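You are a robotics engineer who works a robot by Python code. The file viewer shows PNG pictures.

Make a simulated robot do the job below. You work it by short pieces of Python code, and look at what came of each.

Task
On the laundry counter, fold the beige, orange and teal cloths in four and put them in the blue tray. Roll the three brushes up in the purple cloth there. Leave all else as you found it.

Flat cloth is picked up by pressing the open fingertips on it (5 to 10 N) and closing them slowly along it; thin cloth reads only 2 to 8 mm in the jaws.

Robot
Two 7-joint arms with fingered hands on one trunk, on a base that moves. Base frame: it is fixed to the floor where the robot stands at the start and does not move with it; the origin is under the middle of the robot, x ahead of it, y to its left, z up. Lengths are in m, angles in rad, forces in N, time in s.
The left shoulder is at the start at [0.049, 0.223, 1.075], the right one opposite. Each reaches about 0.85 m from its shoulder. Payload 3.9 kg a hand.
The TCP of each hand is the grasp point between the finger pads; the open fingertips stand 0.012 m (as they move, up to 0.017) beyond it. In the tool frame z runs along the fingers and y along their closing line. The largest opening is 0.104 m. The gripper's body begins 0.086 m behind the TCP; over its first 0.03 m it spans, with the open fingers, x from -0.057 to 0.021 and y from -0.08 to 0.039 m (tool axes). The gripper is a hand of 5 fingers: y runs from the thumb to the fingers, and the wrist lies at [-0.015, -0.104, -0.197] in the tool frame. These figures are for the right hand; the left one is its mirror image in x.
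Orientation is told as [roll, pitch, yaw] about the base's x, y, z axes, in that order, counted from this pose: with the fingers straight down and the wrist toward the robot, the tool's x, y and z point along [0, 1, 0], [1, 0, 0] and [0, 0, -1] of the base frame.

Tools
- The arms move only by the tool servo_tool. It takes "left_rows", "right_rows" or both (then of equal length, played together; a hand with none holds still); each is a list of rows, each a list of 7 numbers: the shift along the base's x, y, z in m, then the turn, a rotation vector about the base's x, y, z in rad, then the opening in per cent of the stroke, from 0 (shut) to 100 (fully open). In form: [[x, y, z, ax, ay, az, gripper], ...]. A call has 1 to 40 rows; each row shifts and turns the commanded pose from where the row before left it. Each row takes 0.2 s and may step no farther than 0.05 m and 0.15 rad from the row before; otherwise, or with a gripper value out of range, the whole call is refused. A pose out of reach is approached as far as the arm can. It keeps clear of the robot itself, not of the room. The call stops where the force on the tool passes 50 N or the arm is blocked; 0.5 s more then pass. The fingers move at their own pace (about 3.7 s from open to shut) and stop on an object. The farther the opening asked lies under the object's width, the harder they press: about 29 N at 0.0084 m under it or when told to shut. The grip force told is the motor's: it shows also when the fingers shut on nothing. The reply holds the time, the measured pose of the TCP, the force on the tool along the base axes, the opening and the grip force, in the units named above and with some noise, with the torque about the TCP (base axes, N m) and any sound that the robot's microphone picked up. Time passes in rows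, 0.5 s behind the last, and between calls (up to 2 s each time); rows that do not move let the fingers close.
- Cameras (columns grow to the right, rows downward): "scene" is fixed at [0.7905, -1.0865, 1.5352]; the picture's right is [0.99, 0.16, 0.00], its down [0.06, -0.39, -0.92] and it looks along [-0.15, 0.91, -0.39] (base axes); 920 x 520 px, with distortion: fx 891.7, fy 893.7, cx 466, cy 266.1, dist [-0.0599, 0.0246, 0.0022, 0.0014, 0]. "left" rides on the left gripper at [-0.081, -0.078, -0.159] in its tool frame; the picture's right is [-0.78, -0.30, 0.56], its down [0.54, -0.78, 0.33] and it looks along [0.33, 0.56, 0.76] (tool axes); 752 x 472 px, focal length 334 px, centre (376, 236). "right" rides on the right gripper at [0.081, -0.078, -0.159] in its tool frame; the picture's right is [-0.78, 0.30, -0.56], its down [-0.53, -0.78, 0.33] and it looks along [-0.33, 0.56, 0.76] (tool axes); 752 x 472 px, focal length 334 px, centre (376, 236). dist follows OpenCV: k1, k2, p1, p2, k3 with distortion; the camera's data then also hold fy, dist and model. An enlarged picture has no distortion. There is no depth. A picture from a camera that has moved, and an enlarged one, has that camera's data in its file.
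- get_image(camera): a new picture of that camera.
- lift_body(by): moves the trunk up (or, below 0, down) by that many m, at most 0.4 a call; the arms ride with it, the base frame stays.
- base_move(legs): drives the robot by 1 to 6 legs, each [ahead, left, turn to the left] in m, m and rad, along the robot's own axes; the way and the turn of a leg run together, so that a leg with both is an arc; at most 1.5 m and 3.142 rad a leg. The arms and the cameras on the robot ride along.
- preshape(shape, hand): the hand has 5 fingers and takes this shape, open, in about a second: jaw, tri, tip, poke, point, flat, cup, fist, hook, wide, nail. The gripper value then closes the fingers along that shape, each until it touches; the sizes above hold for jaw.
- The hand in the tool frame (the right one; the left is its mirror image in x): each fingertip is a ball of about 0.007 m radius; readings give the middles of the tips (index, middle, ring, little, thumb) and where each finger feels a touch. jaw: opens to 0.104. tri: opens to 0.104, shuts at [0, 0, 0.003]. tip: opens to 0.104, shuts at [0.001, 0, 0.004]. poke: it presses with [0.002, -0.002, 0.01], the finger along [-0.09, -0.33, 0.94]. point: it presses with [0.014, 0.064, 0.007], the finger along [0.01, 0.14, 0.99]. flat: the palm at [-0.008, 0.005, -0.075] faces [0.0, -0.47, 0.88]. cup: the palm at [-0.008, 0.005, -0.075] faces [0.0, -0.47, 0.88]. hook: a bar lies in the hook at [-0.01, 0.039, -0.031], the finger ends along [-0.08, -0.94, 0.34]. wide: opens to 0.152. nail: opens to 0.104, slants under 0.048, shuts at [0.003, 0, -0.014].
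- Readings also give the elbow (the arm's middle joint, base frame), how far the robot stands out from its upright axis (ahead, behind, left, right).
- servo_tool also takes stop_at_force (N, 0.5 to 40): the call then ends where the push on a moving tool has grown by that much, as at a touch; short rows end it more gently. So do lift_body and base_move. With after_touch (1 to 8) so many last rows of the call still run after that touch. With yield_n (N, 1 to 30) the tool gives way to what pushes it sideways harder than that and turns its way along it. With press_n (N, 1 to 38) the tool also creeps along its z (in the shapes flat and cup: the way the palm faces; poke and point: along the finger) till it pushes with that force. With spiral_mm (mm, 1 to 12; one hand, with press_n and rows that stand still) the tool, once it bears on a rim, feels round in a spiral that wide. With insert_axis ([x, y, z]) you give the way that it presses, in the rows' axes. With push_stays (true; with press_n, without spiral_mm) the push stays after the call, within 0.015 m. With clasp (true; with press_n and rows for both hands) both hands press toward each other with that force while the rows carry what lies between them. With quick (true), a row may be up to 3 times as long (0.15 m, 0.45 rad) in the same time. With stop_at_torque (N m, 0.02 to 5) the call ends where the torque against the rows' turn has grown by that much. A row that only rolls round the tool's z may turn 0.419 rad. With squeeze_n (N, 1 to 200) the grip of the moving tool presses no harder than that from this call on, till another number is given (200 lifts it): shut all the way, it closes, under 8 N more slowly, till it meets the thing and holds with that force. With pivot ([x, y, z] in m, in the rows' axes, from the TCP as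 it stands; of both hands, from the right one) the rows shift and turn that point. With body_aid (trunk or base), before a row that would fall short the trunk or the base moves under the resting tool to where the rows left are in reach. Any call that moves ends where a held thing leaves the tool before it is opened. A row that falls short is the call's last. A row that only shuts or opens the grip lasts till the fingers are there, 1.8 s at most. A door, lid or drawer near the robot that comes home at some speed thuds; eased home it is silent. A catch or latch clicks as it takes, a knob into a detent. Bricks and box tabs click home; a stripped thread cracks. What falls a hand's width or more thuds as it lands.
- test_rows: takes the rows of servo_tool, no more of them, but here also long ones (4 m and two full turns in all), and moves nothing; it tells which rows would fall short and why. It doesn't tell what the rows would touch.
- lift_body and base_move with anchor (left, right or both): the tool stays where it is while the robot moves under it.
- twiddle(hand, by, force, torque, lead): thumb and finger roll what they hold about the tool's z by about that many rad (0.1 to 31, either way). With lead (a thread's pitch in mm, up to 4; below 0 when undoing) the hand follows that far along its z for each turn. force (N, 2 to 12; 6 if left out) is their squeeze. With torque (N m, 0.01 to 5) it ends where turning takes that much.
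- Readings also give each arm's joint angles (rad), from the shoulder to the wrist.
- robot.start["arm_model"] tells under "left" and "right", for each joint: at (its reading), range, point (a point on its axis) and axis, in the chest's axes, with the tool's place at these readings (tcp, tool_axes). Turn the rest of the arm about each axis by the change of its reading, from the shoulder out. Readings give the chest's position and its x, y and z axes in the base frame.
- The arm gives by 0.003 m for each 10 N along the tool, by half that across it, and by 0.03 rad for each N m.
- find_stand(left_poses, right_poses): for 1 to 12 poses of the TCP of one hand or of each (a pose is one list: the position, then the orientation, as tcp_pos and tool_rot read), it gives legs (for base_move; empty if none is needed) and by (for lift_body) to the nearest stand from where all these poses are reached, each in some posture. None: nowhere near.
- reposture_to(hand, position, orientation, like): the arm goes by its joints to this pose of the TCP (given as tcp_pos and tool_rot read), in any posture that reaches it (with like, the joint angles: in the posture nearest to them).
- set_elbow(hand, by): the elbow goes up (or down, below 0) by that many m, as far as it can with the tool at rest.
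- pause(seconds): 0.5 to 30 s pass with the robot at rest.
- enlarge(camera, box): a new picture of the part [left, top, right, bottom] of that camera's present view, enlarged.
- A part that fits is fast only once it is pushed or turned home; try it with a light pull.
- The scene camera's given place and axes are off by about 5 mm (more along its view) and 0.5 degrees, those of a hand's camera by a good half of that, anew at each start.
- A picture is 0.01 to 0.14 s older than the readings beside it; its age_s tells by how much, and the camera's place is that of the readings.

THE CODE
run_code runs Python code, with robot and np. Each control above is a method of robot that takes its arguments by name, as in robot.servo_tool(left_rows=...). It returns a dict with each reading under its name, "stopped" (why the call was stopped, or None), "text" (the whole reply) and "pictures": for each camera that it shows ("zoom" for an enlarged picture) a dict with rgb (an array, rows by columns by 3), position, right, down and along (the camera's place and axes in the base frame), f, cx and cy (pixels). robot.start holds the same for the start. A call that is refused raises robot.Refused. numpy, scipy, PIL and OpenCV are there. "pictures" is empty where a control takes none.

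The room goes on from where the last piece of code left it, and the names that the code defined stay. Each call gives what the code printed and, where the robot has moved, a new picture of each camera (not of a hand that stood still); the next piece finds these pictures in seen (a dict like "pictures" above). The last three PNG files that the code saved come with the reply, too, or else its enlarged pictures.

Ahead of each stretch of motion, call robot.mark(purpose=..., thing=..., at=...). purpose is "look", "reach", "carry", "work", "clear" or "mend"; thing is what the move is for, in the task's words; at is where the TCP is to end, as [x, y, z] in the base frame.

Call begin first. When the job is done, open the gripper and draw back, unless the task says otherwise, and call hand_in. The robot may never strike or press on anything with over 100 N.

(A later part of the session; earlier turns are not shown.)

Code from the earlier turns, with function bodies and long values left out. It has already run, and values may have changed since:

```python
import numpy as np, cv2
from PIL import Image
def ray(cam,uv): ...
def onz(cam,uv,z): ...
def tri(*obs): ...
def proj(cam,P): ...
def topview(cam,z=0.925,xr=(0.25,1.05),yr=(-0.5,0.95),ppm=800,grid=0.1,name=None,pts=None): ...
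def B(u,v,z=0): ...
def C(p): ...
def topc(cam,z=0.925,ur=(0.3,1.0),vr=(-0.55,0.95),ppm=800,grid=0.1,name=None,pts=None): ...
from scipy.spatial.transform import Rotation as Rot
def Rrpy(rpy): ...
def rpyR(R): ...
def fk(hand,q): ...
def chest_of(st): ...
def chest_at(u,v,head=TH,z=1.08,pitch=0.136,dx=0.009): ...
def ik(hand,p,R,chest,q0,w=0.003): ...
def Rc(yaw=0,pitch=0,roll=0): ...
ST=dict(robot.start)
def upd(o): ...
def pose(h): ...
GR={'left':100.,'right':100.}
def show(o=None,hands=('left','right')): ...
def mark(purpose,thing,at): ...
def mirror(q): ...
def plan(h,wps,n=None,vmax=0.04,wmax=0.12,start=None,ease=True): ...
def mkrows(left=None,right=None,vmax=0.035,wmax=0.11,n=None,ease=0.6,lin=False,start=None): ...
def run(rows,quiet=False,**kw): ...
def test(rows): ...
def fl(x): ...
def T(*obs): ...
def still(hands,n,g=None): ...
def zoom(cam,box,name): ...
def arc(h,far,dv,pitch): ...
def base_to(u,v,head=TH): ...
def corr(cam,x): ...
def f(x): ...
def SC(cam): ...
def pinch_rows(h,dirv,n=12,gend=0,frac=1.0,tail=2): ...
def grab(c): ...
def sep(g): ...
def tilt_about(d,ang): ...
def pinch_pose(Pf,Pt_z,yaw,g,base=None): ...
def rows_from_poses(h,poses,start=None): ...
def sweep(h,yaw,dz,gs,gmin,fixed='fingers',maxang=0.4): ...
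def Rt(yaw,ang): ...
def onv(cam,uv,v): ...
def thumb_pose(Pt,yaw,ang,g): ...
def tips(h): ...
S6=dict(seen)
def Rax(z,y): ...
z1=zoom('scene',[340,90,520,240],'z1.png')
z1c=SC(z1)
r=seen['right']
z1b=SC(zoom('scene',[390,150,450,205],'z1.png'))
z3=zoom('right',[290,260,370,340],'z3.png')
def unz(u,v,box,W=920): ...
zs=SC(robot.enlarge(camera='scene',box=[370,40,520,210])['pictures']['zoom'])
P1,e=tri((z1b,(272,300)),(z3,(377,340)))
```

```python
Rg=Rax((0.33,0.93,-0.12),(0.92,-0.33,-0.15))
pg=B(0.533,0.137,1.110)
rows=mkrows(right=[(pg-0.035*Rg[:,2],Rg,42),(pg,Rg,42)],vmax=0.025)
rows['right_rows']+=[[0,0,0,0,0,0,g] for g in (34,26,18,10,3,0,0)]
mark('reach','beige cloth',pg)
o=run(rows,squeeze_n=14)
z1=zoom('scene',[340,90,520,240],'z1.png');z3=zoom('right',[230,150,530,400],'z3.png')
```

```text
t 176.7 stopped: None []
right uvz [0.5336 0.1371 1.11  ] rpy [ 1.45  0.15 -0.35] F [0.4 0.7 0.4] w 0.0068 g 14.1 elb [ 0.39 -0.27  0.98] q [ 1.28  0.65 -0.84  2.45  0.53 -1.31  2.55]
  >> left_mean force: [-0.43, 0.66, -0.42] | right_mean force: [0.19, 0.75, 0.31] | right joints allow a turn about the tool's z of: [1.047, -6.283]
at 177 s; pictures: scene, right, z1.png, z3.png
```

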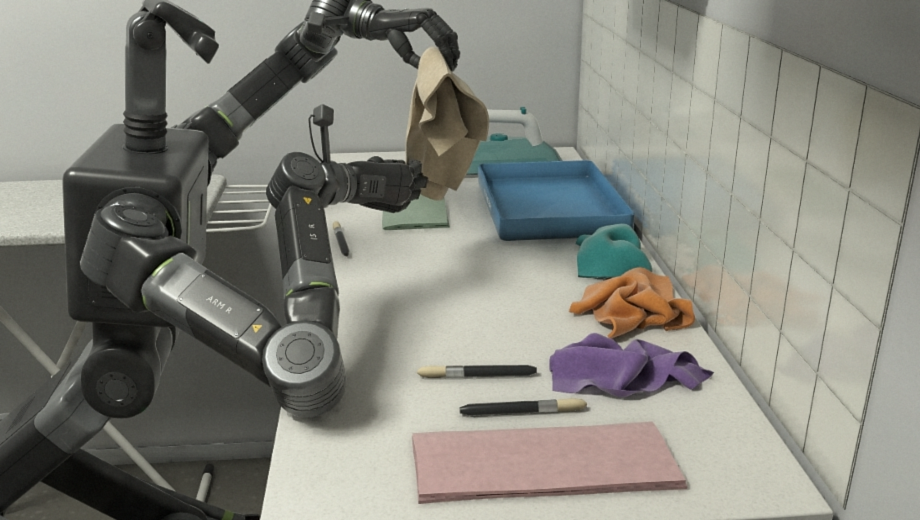

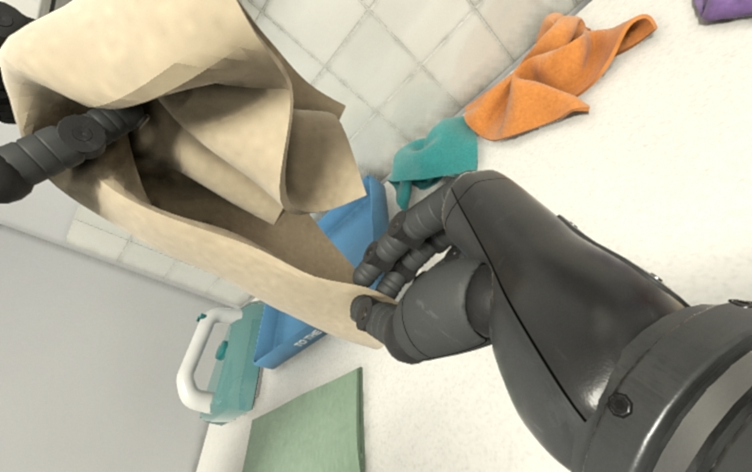

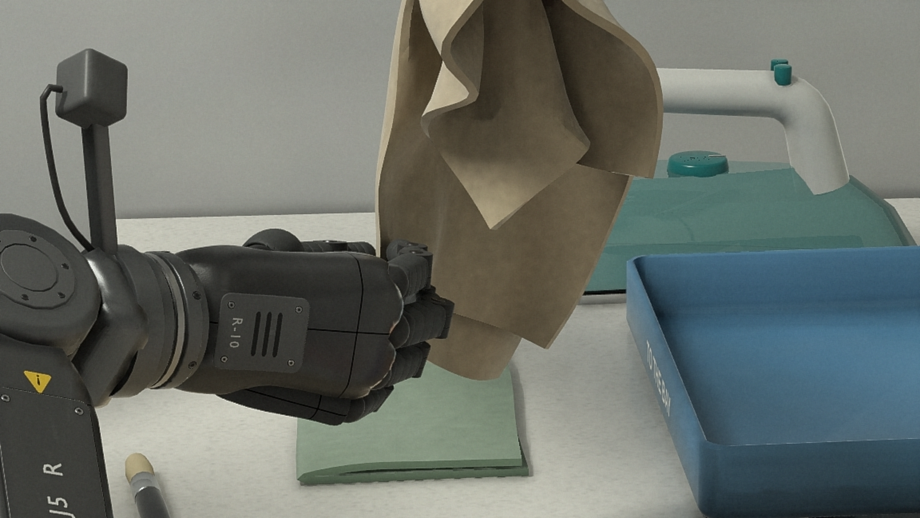

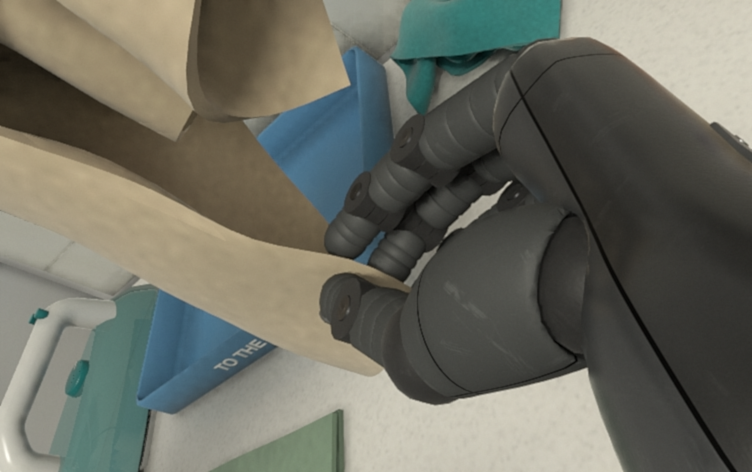

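```python
def elbows(rows):
    "rough forecast of the elbows along the rows"
    ch=chest_of(ST)
    for key,v in rows.items():
        h=key[:-5];p,R=pose(h);q=np.array(ST[h+'_joint angles']);lo=9;worst=0;w=None
        for i,r in enumerate(v):
            p=p+np.array(r[:3]);R=Rot.from_rotvec(r[3:6]).as_matrix()@R
            q,e,el=ik(h,p,R,ch,q);el=C(el);worst=max(worst,e)
            if el[0]>0.28 and el[2]<lo: lo=el[2];w=(i,np.round(el,2))
        print(h,'lowest elbow over the counter',w,'miss',round(worst,4),'q',np.round(q,2))
Rh=Rax((0.25,0.65,-0.7),(1,-0.1,0.1))
r1=mkrows(right=[(B(0.525,0.07,1.19),Rax((0.25,0.9,-0.35),(1,-0.2,0))),(B(0.53,0.02,1.31),Rax((0.25,0.75,-0.6),(1,-0.1,0.1)))],
          left=[(B(0.60,0.18,1.24),Rt(-0.5,0.55)),(B(0.60,0.17,1.18),Rt(-0.5,0.25))],vmax=0.03)
test(r1);elbows(r1)
mark('mend','beige cloth',B(0.55,0.03,1.43))
o=run(r1)
```

```text
10 rows: every row is in reach
left fingertips at the last pose, as now bent (base frame): [[0.554, 0.307, 1.18], [0.553, 0.323, 1.18], [0.555, 0.34, 1.182], [0.556, 0.355, 1.194], [0.533, 0.308, 1.179]]
right fingertips at the last pose, as now bent (base frame): [[0.517, 0.16, 1.314], [0.518, 0.148, 1.302], [0.519, 0.137, 1.289], [0.521, 0.118, 1.286], [0.5, 0.154, 1.307]]
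left lowest elbow over the counter (3, array([0.35, 0.55, 1.23])) miss 0.0 q [ 2.27  0.55 -1.42  1.69  1.52 -1.25  0.75]
right lowest elbow over the counter (0, array([ 0.38, -0.28,  0.99])) miss 0.0 q [ 1.98  0.76 -0.67  1.87  1.42 -1.57  1.58]
t 179.6 stopped: stopped in row 10 (right hand): the held thing left the tool; the commanded pose is now the measured one []
left uvz [0.6004 0.169  1.1804] rpy [ 0.   -0.26 -0.51] F [-0.6  0.5 -0.4] w 0.008 g 16.3 elb [0.37 0.52 1.23] q [ 2.27  0.56 -1.42  1.69  1.52 -1.24  0.75]
right uvz [0.5299 0.0195 1.3098] rpy [ 0.91 -0.17 -0.2 ] F [ 0.2  0.7 -0.1] w 0.0 g 0.1 elb [ 0.37 -0.3   1.16] q [ 1.99  0.76 -0.68  1.87  1.42 -1.56  1.59]
  >> left joints allow a turn about the tool's z of: [1.92, -2.269] | right joints allow a turn about the tool's z of: [2.094, -2.967] | stopped in row 10 (right hand): the held thing left the tool; the commanded pose is now the measured one
at 180 s; pictures: scene, right, left
```

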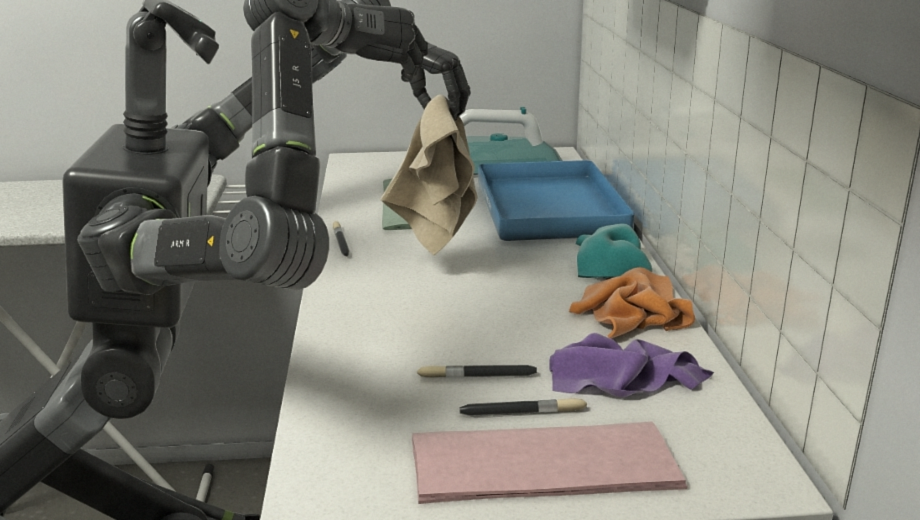

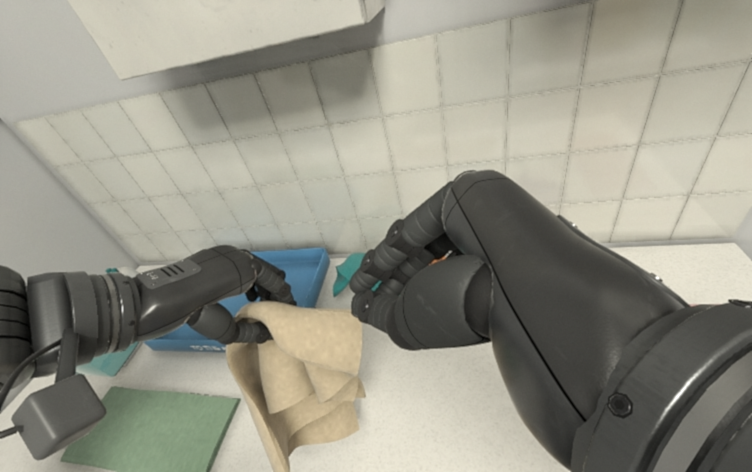

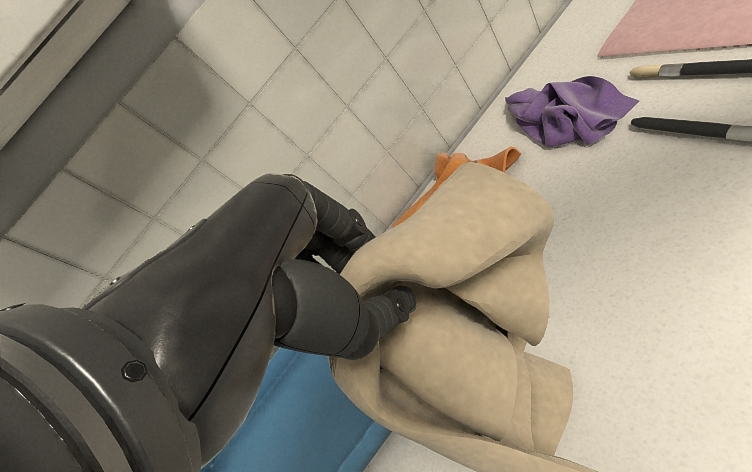

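```python
o=upd(robot.pause(seconds=1.0))
z1=zoom('scene',[370,80,510,260],'z1.png');z3=zoom('right',[200,270,420,472],'z3.png');z2=zoom('left',[330,130,630,400],'z2.png');z1c=SC(z1)
```

```text
at 186 s; pictures: scene, z1.png, z3.png, z2.png
```

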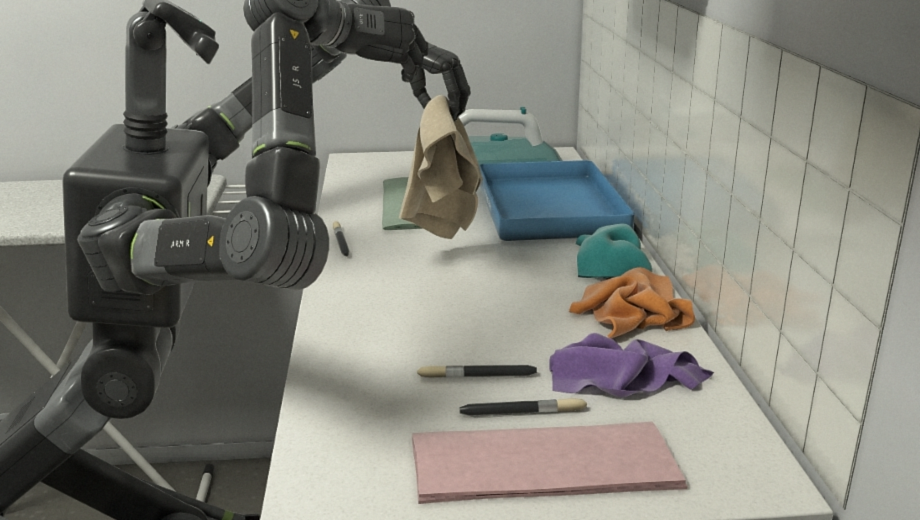

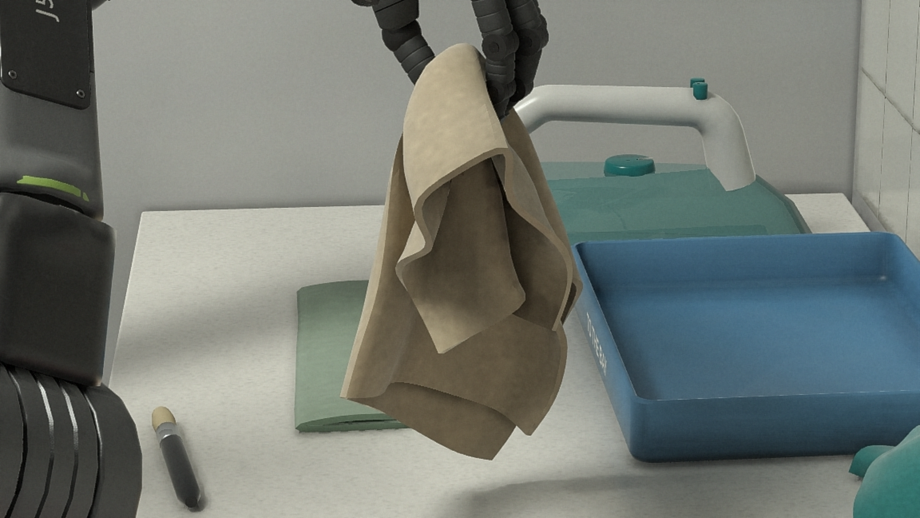

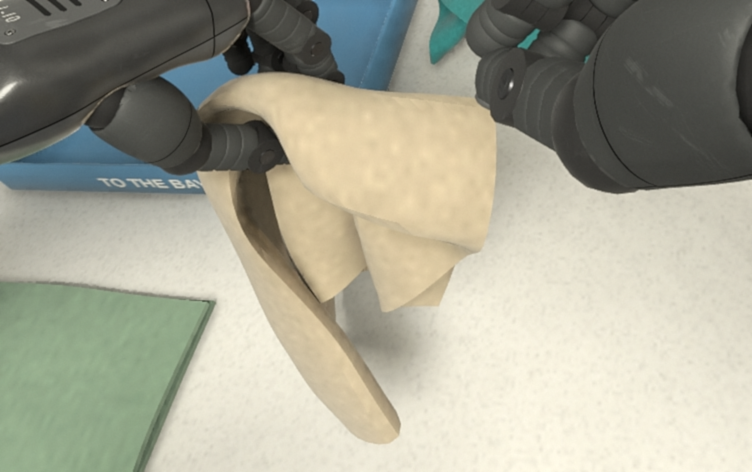

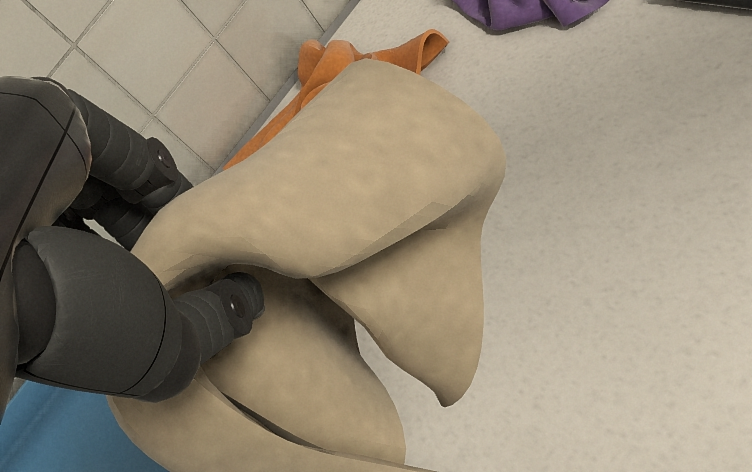

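```python
GR['right']=0
Rg=Rax((0.35,0.9,-0.25),(0.92,-0.35,-0.05))
rows=mkrows(left=[(B(0.62,0.18,1.26),Rt(-0.5,0.45)),(B(0.63,0.18,1.33),Rt(-0.5,0.6))],right=[(B(0.53,-0.01,1.25),None,25),(B(0.535,0.04,1.195),Rg,45)],n=12)
test(rows);elbows(rows)
mark('reach','beige cloth',B(0.56,0.14,1.17))
o=run(rows)
o=upd(robot.pause(seconds=1.0))
z1=zoom('scene',[370,50,530,190],'z1.png');z3=zoom('right',[200,180,450,420],'z3.png');z1c=SC(z1)
```

```text
12 rows: every row is in reach
left fingertips at the last pose, as now bent (base frame): [[0.577, 0.324, 1.334], [0.579, 0.342, 1.333], [0.578, 0.358, 1.334], [0.577, 0.374, 1.345], [0.559, 0.325, 1.324]]
right fingertips at the last pose, as now bent (base frame): [[0.513, 0.18, 1.2], [0.512, 0.174, 1.184], [0.508, 0.168, 1.168], [0.509, 0.15, 1.157], [0.503, 0.177, 1.195]]
left lowest elbow over the counter (0, array([0.37, 0.52, 1.23])) miss 0.0 q [ 2.37  0.54 -1.33  1.48  1.44 -1.12  0.64]
right lowest elbow over the counter (11, array([ 0.34, -0.34,  1.05])) miss 0.0 q [ 1.51  0.93 -0.62  2.35  1.07 -1.27  2.25]
t 189.6 stopped: None []
left uvz [0.6316 0.1794 1.3296] rpy [ 0.   -0.59 -0.5 ] F [-0.6  0.8 -0.3] w 0.0082 g 16.1 elb [0.36 0.51 1.26] q [ 2.36  0.53 -1.31  1.47  1.44 -1.13  0.63]
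right uvz [0.5351 0.0401 1.1959] rpy [ 1.32  0.05 -0.38] F [0.8 0.5 0.5] w 0.0442 g 0.0 elb [ 0.34 -0.34  1.05] q [ 1.51  0.93 -0.63  2.34  1.07 -1.27  2.25]
  >> left joints allow a turn about the tool's z of: [1.571, -2.094] | right joints allow a turn about the tool's z of: [1.222, -6.283]
at 192 s; pictures: scene, right, left, z1.png, z3.png
```

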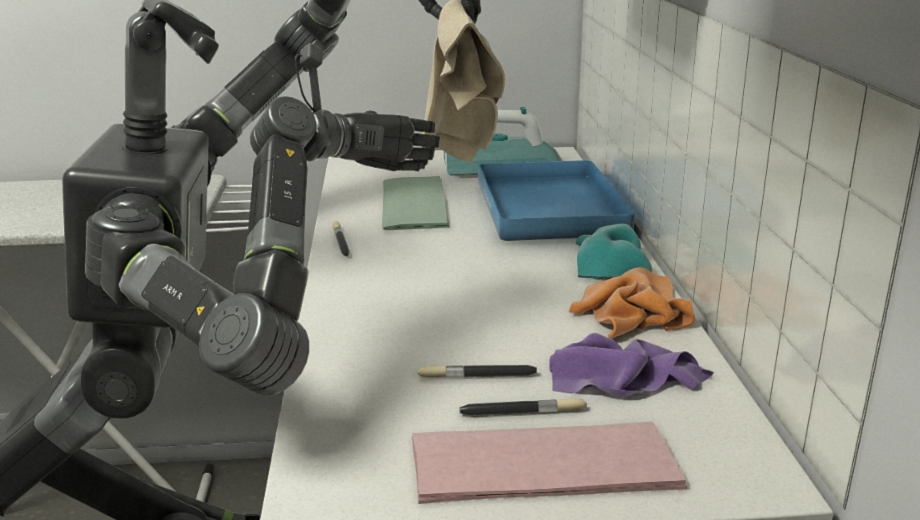

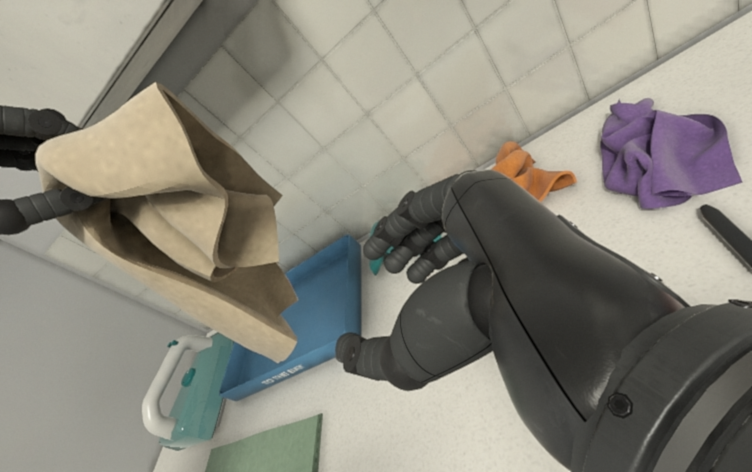

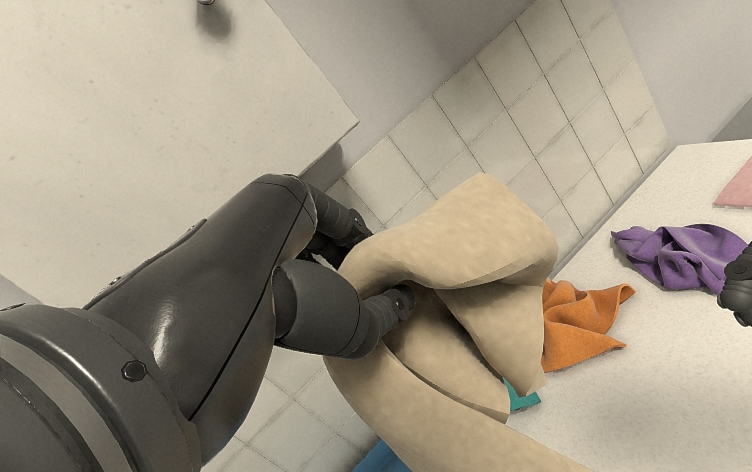

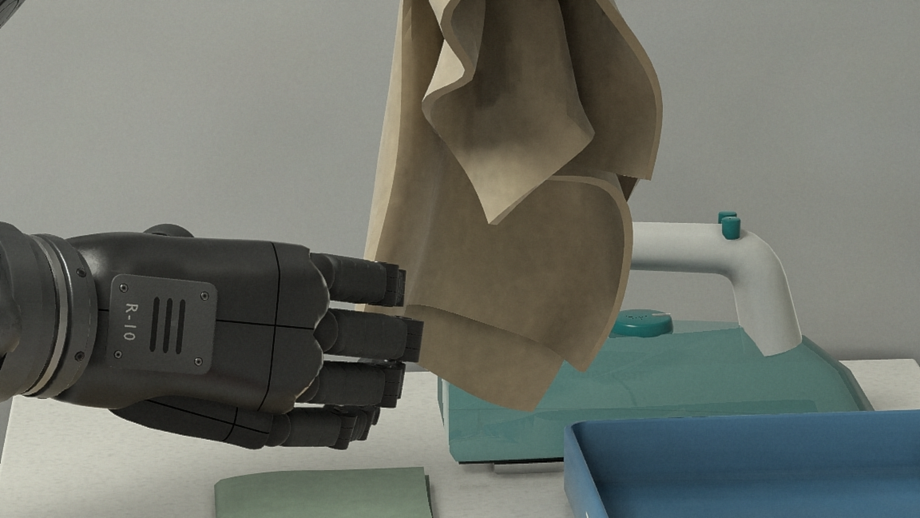

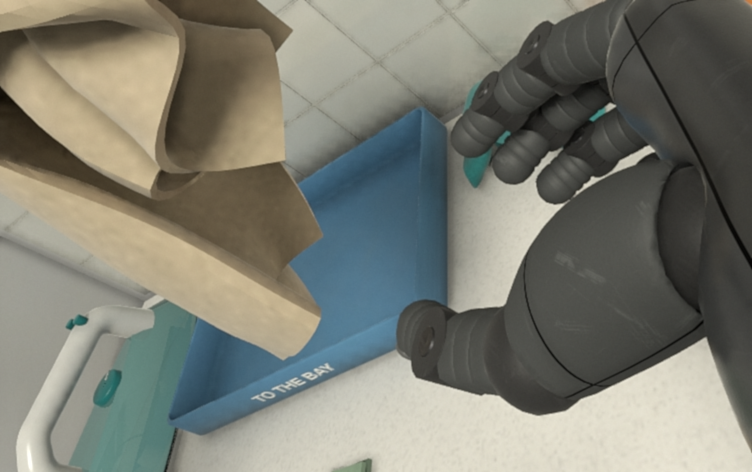

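```python
def line_plane(cam,a,b,cam2,uv):
    o,d1=ray(cam,a);_,d2=ray(cam,b);n=np.cross(d1,d2);o2,d=ray(cam2,uv)
    return o2+d*((o-o2)@n)/(d@n)
P1=line_plane(z1c,(388,180),(372,255),z3,(319,316));print(C(P1))
print(C(line_plane(z1c,(388,180),(372,255),z3,(200,243))))
print(C(line_plane(z1c,(378,180),(362,255),z3,(287,358))))
print(proj(z1c,P1))
print('check',T((z1c,(490,223)),(z3,(285,162))),T((z1c,(585,370)),(z3,(322,237))))
```

```text
[0.56252507 0.14588837 1.1638918 ]
[0.57629284 0.1590022  1.21702804]
[0.5593691 0.1782983 1.1527605]
[363.01284628 297.03794632]
check (array([0.6178, 0.1382, 1.1991]), [0.0026, 0.0026]) (array([0.6711, 0.2269, 1.1072]), [0.003, 0.003])
at 192 s; pictures: none, as the robot has not moved
```

```python
Rg=Rax((0.25,0.95,-0.18),(0.95,-0.27,-0.1))
pg=B(0.570,0.172,1.180)
rows=mkrows(right=[(pg-0.06*Rg[:,2],Rg,38),(pg,Rg,38)],vmax=0.025)
rows['right_rows']+=[[0,0,0,0,0,0,g] for g in (30,22,14,6,0,0)]
elbows(rows)
mark('reach','beige cloth',pg)
o=run(rows,squeeze_n=20)
z1=zoom('scene',[370,50,530,190],'z1.png');z3=zoom('right',[230,150,530,400],'z3.png')
```

```text
right lowest elbow over the counter (7, array([ 0.42, -0.24,  1.04])) miss 0.0 q [ 1.53  0.53 -0.85  2.18  0.75 -1.26  2.37]
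t 196.7 stopped: None []
right uvz [0.5704 0.1721 1.1797] rpy [ 1.38  0.09 -0.28] F [0.5 0.7 0.5] w 0.006 g 20.4 elb [ 0.42 -0.24  1.04] q [ 1.54  0.53 -0.85  2.18  0.76 -1.26  2.37]
  >> left_mean force: [-0.56, 0.33, -0.17] | right_mean force: [0.19, 0.97, 0.44] | right joints allow a turn about the tool's z of: [1.222, -6.283]
at 198 s; pictures: scene, right, z1.png, z3.png
```

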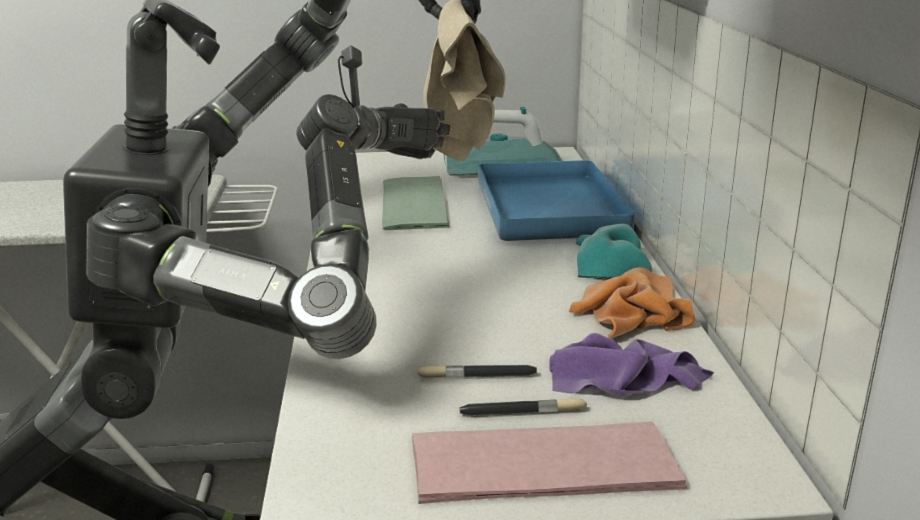

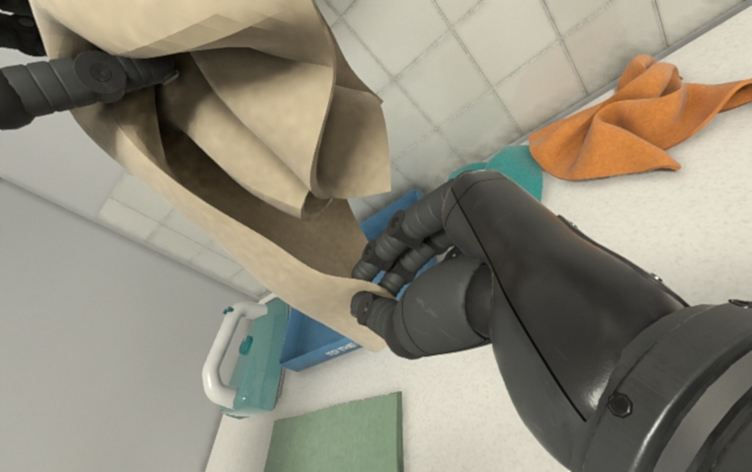

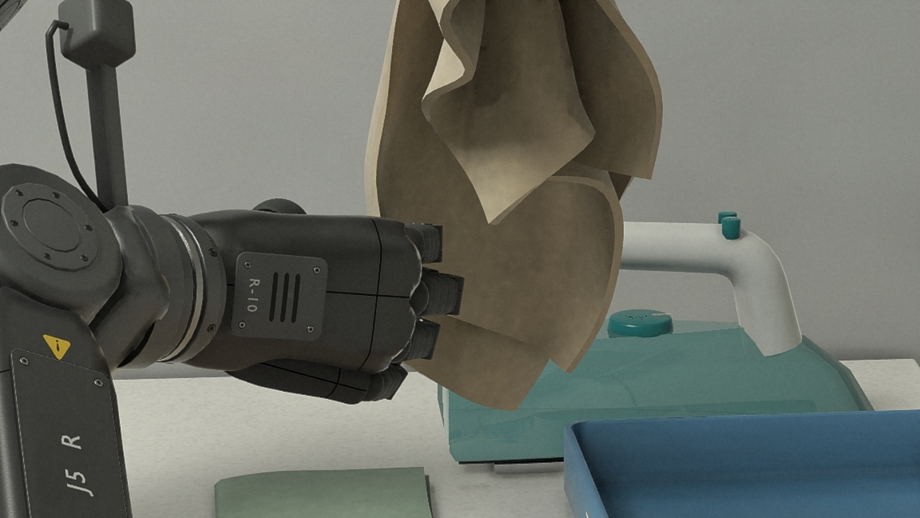

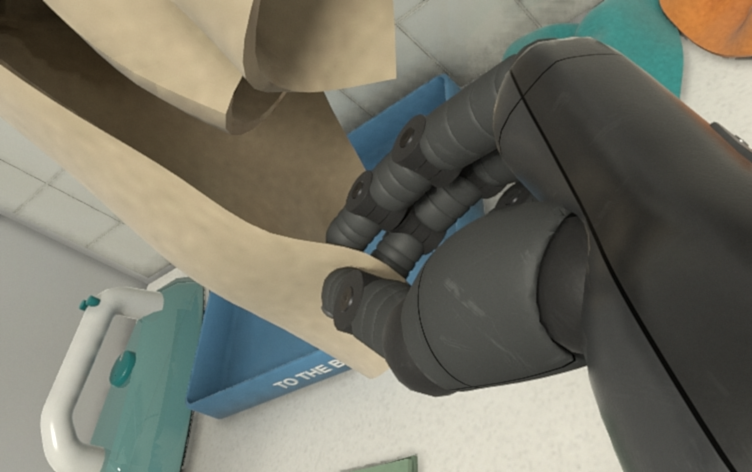

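```python
mark('mend','beige cloth',B(0.56,0.06,1.44))
r1=mkrows(right=[(B(0.56,0.115,1.215),Rax((0.25,0.92,-0.28),(1,-0.22,-0.05))),(B(0.56,0.075,1.285),Rax((0.25,0.8,-0.5),(1,-0.15,0.05)))],
          left=[(B(0.625,0.18,1.30),Rt(-0.5,0.45)),(B(0.62,0.185,1.26),Rt(-0.5,0.2))],vmax=0.028)
o=run(r1,quiet=True);print(o['stopped'])
if not o['stopped']:
    r2=mkrows(left=[(B(0.62,0.19,1.262),Rt(-0.5,0.1),30),(B(0.61,0.215,1.30),Rt(-0.6,0.0),50)],right=[(B(0.56,0.075,1.287),),(B(0.56,0.07,1.29),)],n=8,ease=0)
    o=run(r2,quiet=True);print(o['stopped'])
if not o['stopped']:
    r3=mkrows(left=[(B(0.58,0.30,1.30),Rt(-0.7,0.2),48),(B(0.53,0.30,1.17),Rax((0.3,-0.85,-0.4),(1,0.3,0)),45)],right=[(B(0.56,0.06,1.37),),(B(0.57,0.06,1.45),Rax((0.25,0.5,-0.82),(1,-0.1,0.1)))],vmax=0.03)
    test(r3);elbows(r3)
    o=run(r3)
```

```text
None
None
19 rows: every row is in reach
left fingertips at the last pose, as now bent (base frame): [[0.468, 0.437, 1.174], [0.464, 0.443, 1.159], [0.459, 0.452, 1.145], [0.451, 0.468, 1.137], [0.41, 0.403, 1.168]]
right fingertips at the last pose, as now bent (base frame): [[0.546, 0.211, 1.452], [0.547, 0.195, 1.443], [0.547, 0.179, 1.436], [0.549, 0.161, 1.439], [0.531, 0.203, 1.447]]
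left lowest elbow over the counter (10, array([0.29, 0.63, 1.18])) miss 0.0 q [ 2.07  1.34 -1.32  2.29  1.4  -0.86  1.94]
right lowest elbow over the counter (0, array([ 0.39, -0.27,  1.15])) miss 0.0 q [ 2.51  0.26 -0.92  0.9   1.32 -1.77  1.04]
t 209.6 stopped: None []
left uvz [0.5299 0.3    1.1695] rpy [-1.15 -0.02  0.33] F [-0.7  0.4  0.7] w 0.0488 g 0.0 elb [0.22 0.67 1.11] q [ 2.05  1.33 -1.3   2.29  1.39 -0.86  1.94]
right uvz [0.5701 0.06   1.4496] rpy [ 0.57 -0.2  -0.16] F [-0.2  0.7 -0.8] w 0.0034 g 20.3 elb [ 0.35 -0.16  1.31] q [ 2.5   0.26 -0.9   0.91  1.3  -1.77  1.03]
  >> left joints allow a turn about the tool's z of: [0.698, -2.269] | right joints allow a turn about the tool's z of: [0.524, -1.571]
at 210 s; pictures: scene, right, left
```

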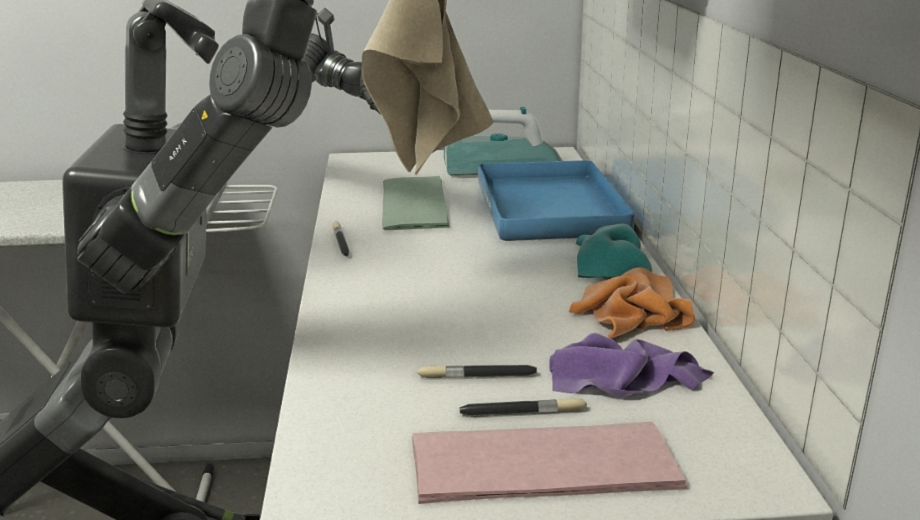

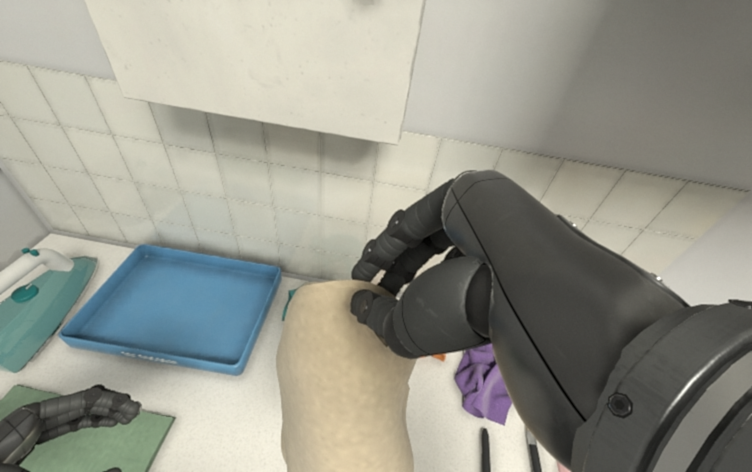

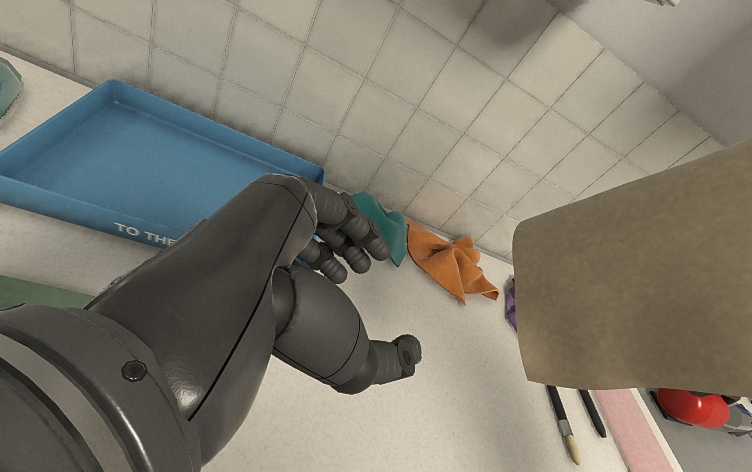

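```python
o=upd(robot.pause(seconds=1.5));show(o)
z1=zoom('scene',[300,0,560,190],'z1.png');z1c=SC(z1)
L7=grab('left');Image.fromarray(L7['rgb']).save('z2.png');R7=grab('right');Image.fromarray(R7['rgb']).save('z3.png')
```

```text
t 214.0 stopped: None []
left uvz [0.5297 0.3    1.1695] rpy [-1.15 -0.02  0.33] F [-0.7  0.4  0.8] w 0.0488 g 0.0 elb [0.22 0.67 1.11] q [ 2.05  1.33 -1.3   2.29  1.39 -0.86  1.94]
right uvz [0.5701 0.0601 1.4496] rpy [ 0.57 -0.2  -0.16] F [-0.2  0.8 -0.8] w 0.0034 g 19.9 elb [ 0.35 -0.16  1.31] q [ 2.5   0.26 -0.9   0.9   1.3  -1.77  1.03]
at 214 s; pictures: scene, z1.png, z2.png, z3.png
```

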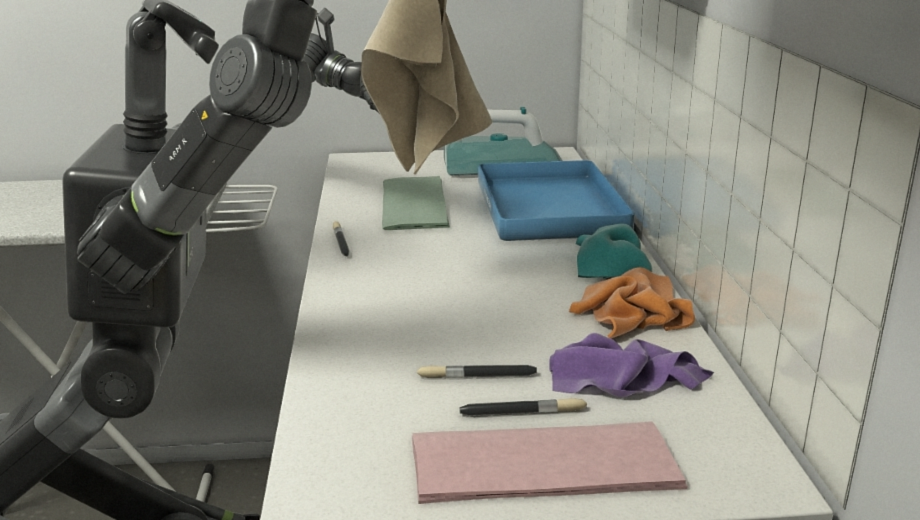

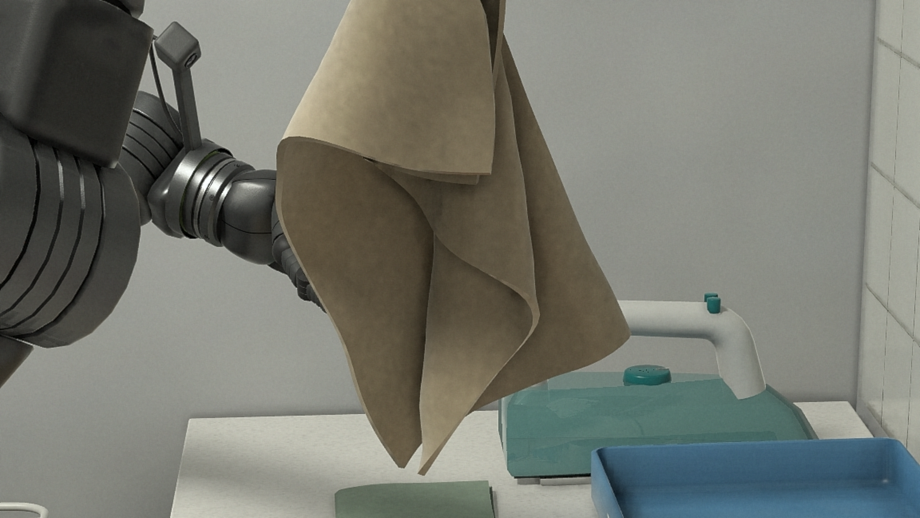

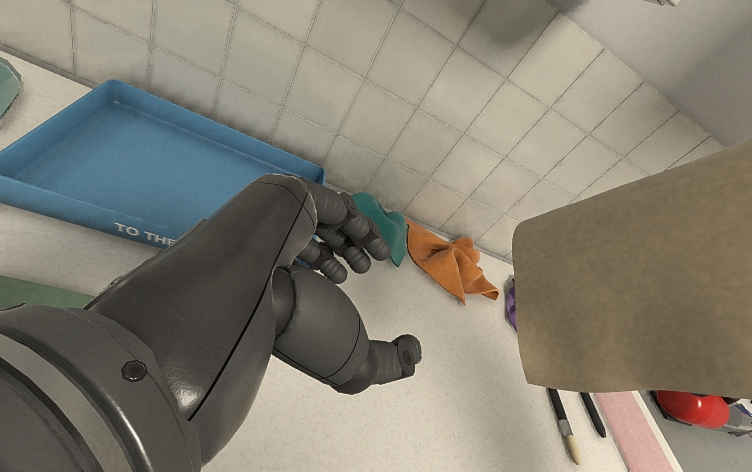

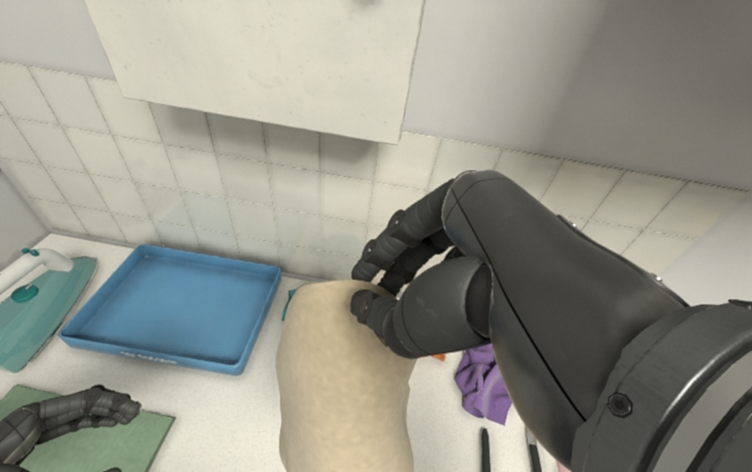

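```python
z2=zoom('left',[440,150,752,420],'z2.png')
for nm,a,b in (('kink',(630,338),(518,222)),('cornerA',(400,467),(527,380)),('cornerB',(422,475),(527,380))):
    print(nm,T((z1c,a),(L7,b)))
def epi(camA,uv,camB,name,rng=(1.1,1.6)):
    o,d=ray(camA,uv);im=camB['rgb'].copy()
    P=np.array([o+d*t for t in np.linspace(*rng,51)]);q=proj(camB,P)
    for i,(p,w) in enumerate(zip(P,q)):
        if abs(w[0])<2000 and abs(w[1])<2000:
            cv2.circle(im,(int(w[0]),int(w[1])),1,(255,0,0),-1)
    return im
im=dict(L7)
for uv in ((630,338),(400,467),(422,475),(550,380)):
    im['rgb']=epi(z1c,uv,im,None)
Image.fromarray(im['rgb']).save('t1.png')
```

```text
kink (array([0.6722, 0.1353, 1.1753]), [0.0013, 0.0013])
cornerA (array([0.5362, 0.1166, 1.1069]), [0.0026, 0.0026])
cornerB (array([0.5444, 0.1081, 1.1021]), [0.002, 0.002])
at 214 s; pictures: z2.png, t1.png
```

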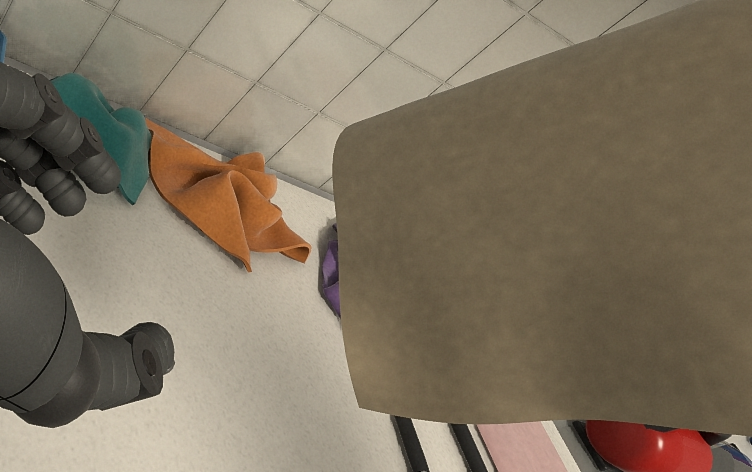

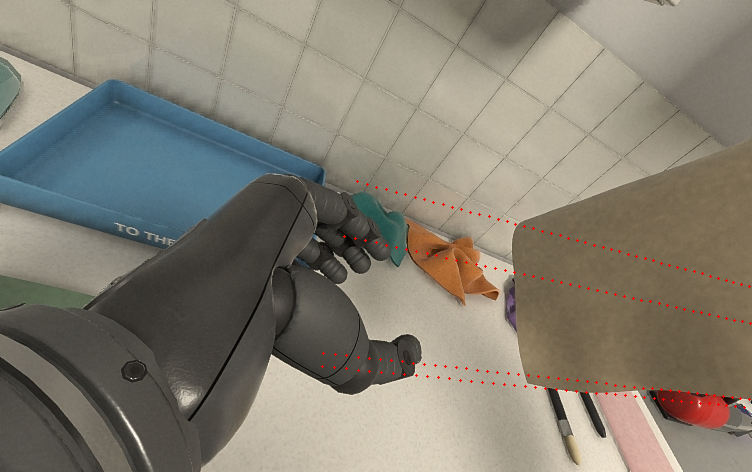

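```python
pr,Rr=pose('right')
Rz=lambda a: Rot.from_euler('z',a).as_matrix()
rows=mkrows(right=[(B(0.575,0.02,1.45),Rz(0.85)@Rr)],left=[(B(0.56,0.27,1.21),Rax((0.25,-0.92,-0.25),(1,0.25,0)),45)],n=12)
test(rows);elbows(rows)
mark('reach','beige cloth',B(0.585,0.13,1.19))
o=run(rows)
o=upd(robot.pause(seconds=1.5))
z1=zoom('scene',[340,20,560,190],'z1.png');z1c=SC(z1);z2=zoom('left',[300,100,700,420],'z2.png')
```

```text
12 rows: right hand would fall short: row 9, 10 (row 9: the arm is stretched; short by 0.003 m and 0.07 rad; the last pose is in reach with the trunk moved by 0.15 m; with body_aid the robot looks for a place from which the rows are in reach)
left fingertips at the last pose, as now bent (base frame): [[0.503, 0.413, 1.215], [0.501, 0.417, 1.199], [0.498, 0.425, 1.183], [0.492, 0.44, 1.173], [0.448, 0.384, 1.21]]
right fingertips at the last pose, as now bent (base frame): [[0.551, 0.178, 1.452], [0.563, 0.168, 1.443], [0.575, 0.157, 1.436], [0.59, 0.147, 1.439], [0.547, 0.162, 1.448]]
left lowest elbow over the counter None miss 0.0 q [ 2.02  1.21 -1.29  2.16  1.37 -0.72  2.01]
right lowest elbow over the counter (3, array([ 0.36, -0.16,  1.3 ])) miss 0.0194 q [ 2.55  0.16 -0.64  0.13  1.61 -1.84  0.03]
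t 216.7 stopped: None []
left uvz [0.5548 0.2759 1.2026] rpy [-1.28 -0.    0.28] F [-1.   1.   0.7] w 0.0488 g 0.1 elb [0.25 0.66 1.12] q [ 2.06  1.23 -1.32  2.18  1.39 -0.75  1.98]
right uvz [0.573  0.0305 1.4487] rpy [ 0.56 -0.2   0.46] F [-0.1  0.9 -0.7] w 0.0032 g 19.7 elb [ 0.33 -0.12  1.34] q [ 2.59  0.14 -0.74  0.17  1.55 -1.8   0.18]
  >> right hand out of reach, approached as far as the arm can: row 9 (row 9: the arm is stretched; short by 0.003 m and 0.07 rad) | left joints allow a turn about the tool's z of: [0.698, -2.269] | right joints allow a turn about the tool's z of: [0.175, -0.175]
at 219 s; pictures: scene, right, left, z1.png, z2.png
```

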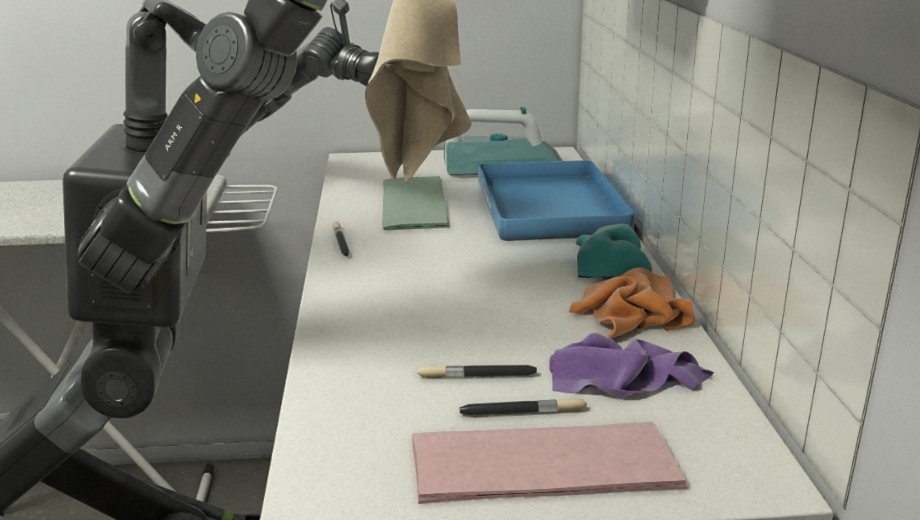

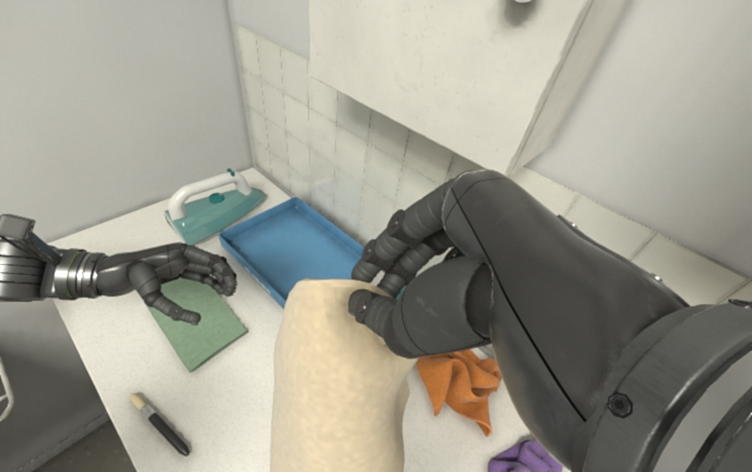

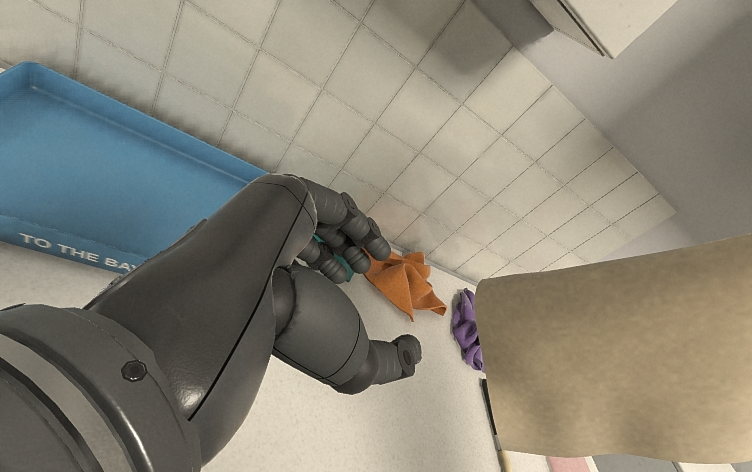

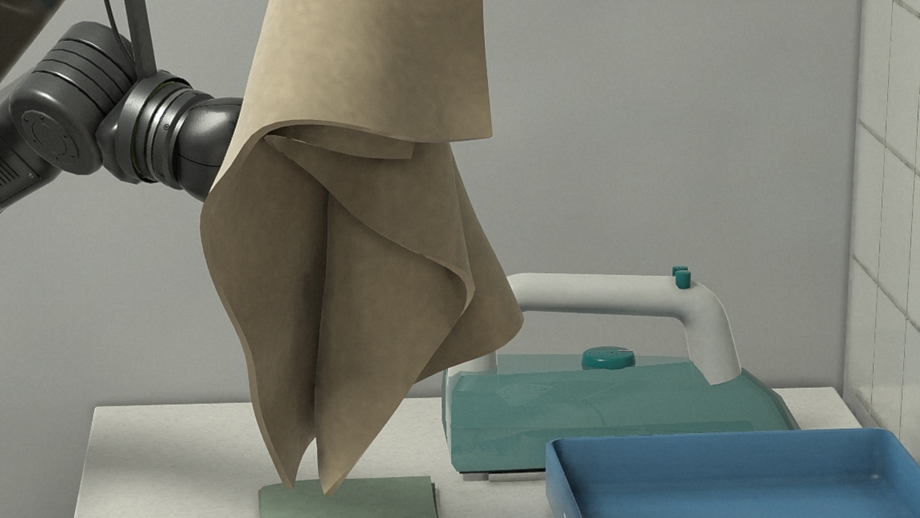

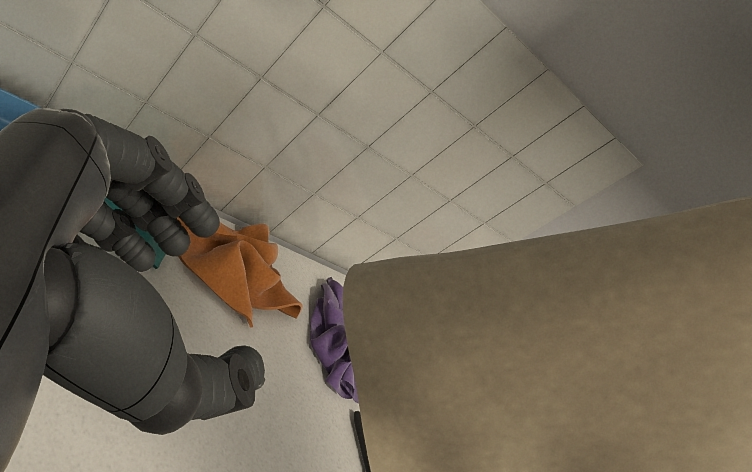

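```python
L8=grab('left')
K,e=tri((z1c,(522,322)),(z2,(350,267)));print(C(K),e)
A,e=tri((z1c,(290,488)),(L8,(501,450)));print(C(A),e, np.linalg.norm(A-K))
print(T((z1c,(328,494)),(L8,(501,450))))
print('up the fold',np.round(C(line_plane(z1c,(522,318),(470,200),z2,(600,227))),4))
```

```text
[0.6373379  0.12780557 1.1764146 ] [0.0031, 0.0031]
[0.51256658 0.07424786 1.10587021] [0.0018, 0.0018] 0.15301248505256776
(array([0.523 , 0.0666, 1.1022]), [0.007, 0.007])
up the fold [0.5806 0.1218 1.303 ]
at 219 s; pictures: none, as the robot has not moved
```

```python
Rg=Rax((-0.68,-0.70,-0.18),(0.70,-0.70,0))
pg=B(0.613,0.118,1.188)
rows=mkrows(left=[(pg-0.075*Rg[:,2]+B(0,0.015,0),Rg,55),(pg-0.035*Rg[:,2],Rg,55),(pg,Rg,55)],vmax=0.028)
test(rows);elbows(rows)
mark('reach','beige cloth',pg)
o=run(rows)
z1=zoom('scene',[340,20,560,190],'z1.png');z1c=SC(z1);z2=zoom('left',[250,150,600,420],'z2.png')
```

```text
15 rows: every row is in reach
left fingertips at the last pose, as now bent (base frame): [[0.588, 0.249, 1.193], [0.589, 0.252, 1.177], [0.594, 0.257, 1.161], [0.603, 0.269, 1.149], [0.534, 0.282, 1.188]]
left lowest elbow over the counter (14, array([0.44, 0.47, 1.07])) miss 0.0001 q [ 1.67  0.38 -0.99  1.09  2.44 -1.22  0.47]
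t 222.6 stopped: None []
left uvz [0.6127 0.1168 1.1881] rpy [-1.39 -0.   -0.77] F [-1.1  0.4 -0.2] w 0.0556 g 0.0 elb [0.44 0.47 1.07] q [ 1.66  0.39 -0.98  1.1   2.44 -1.21  0.48]
  >> left joints allow a turn about the tool's z of: [1.222, -1.222]
at 223 s; pictures: scene, left, z1.png, z2.png
```

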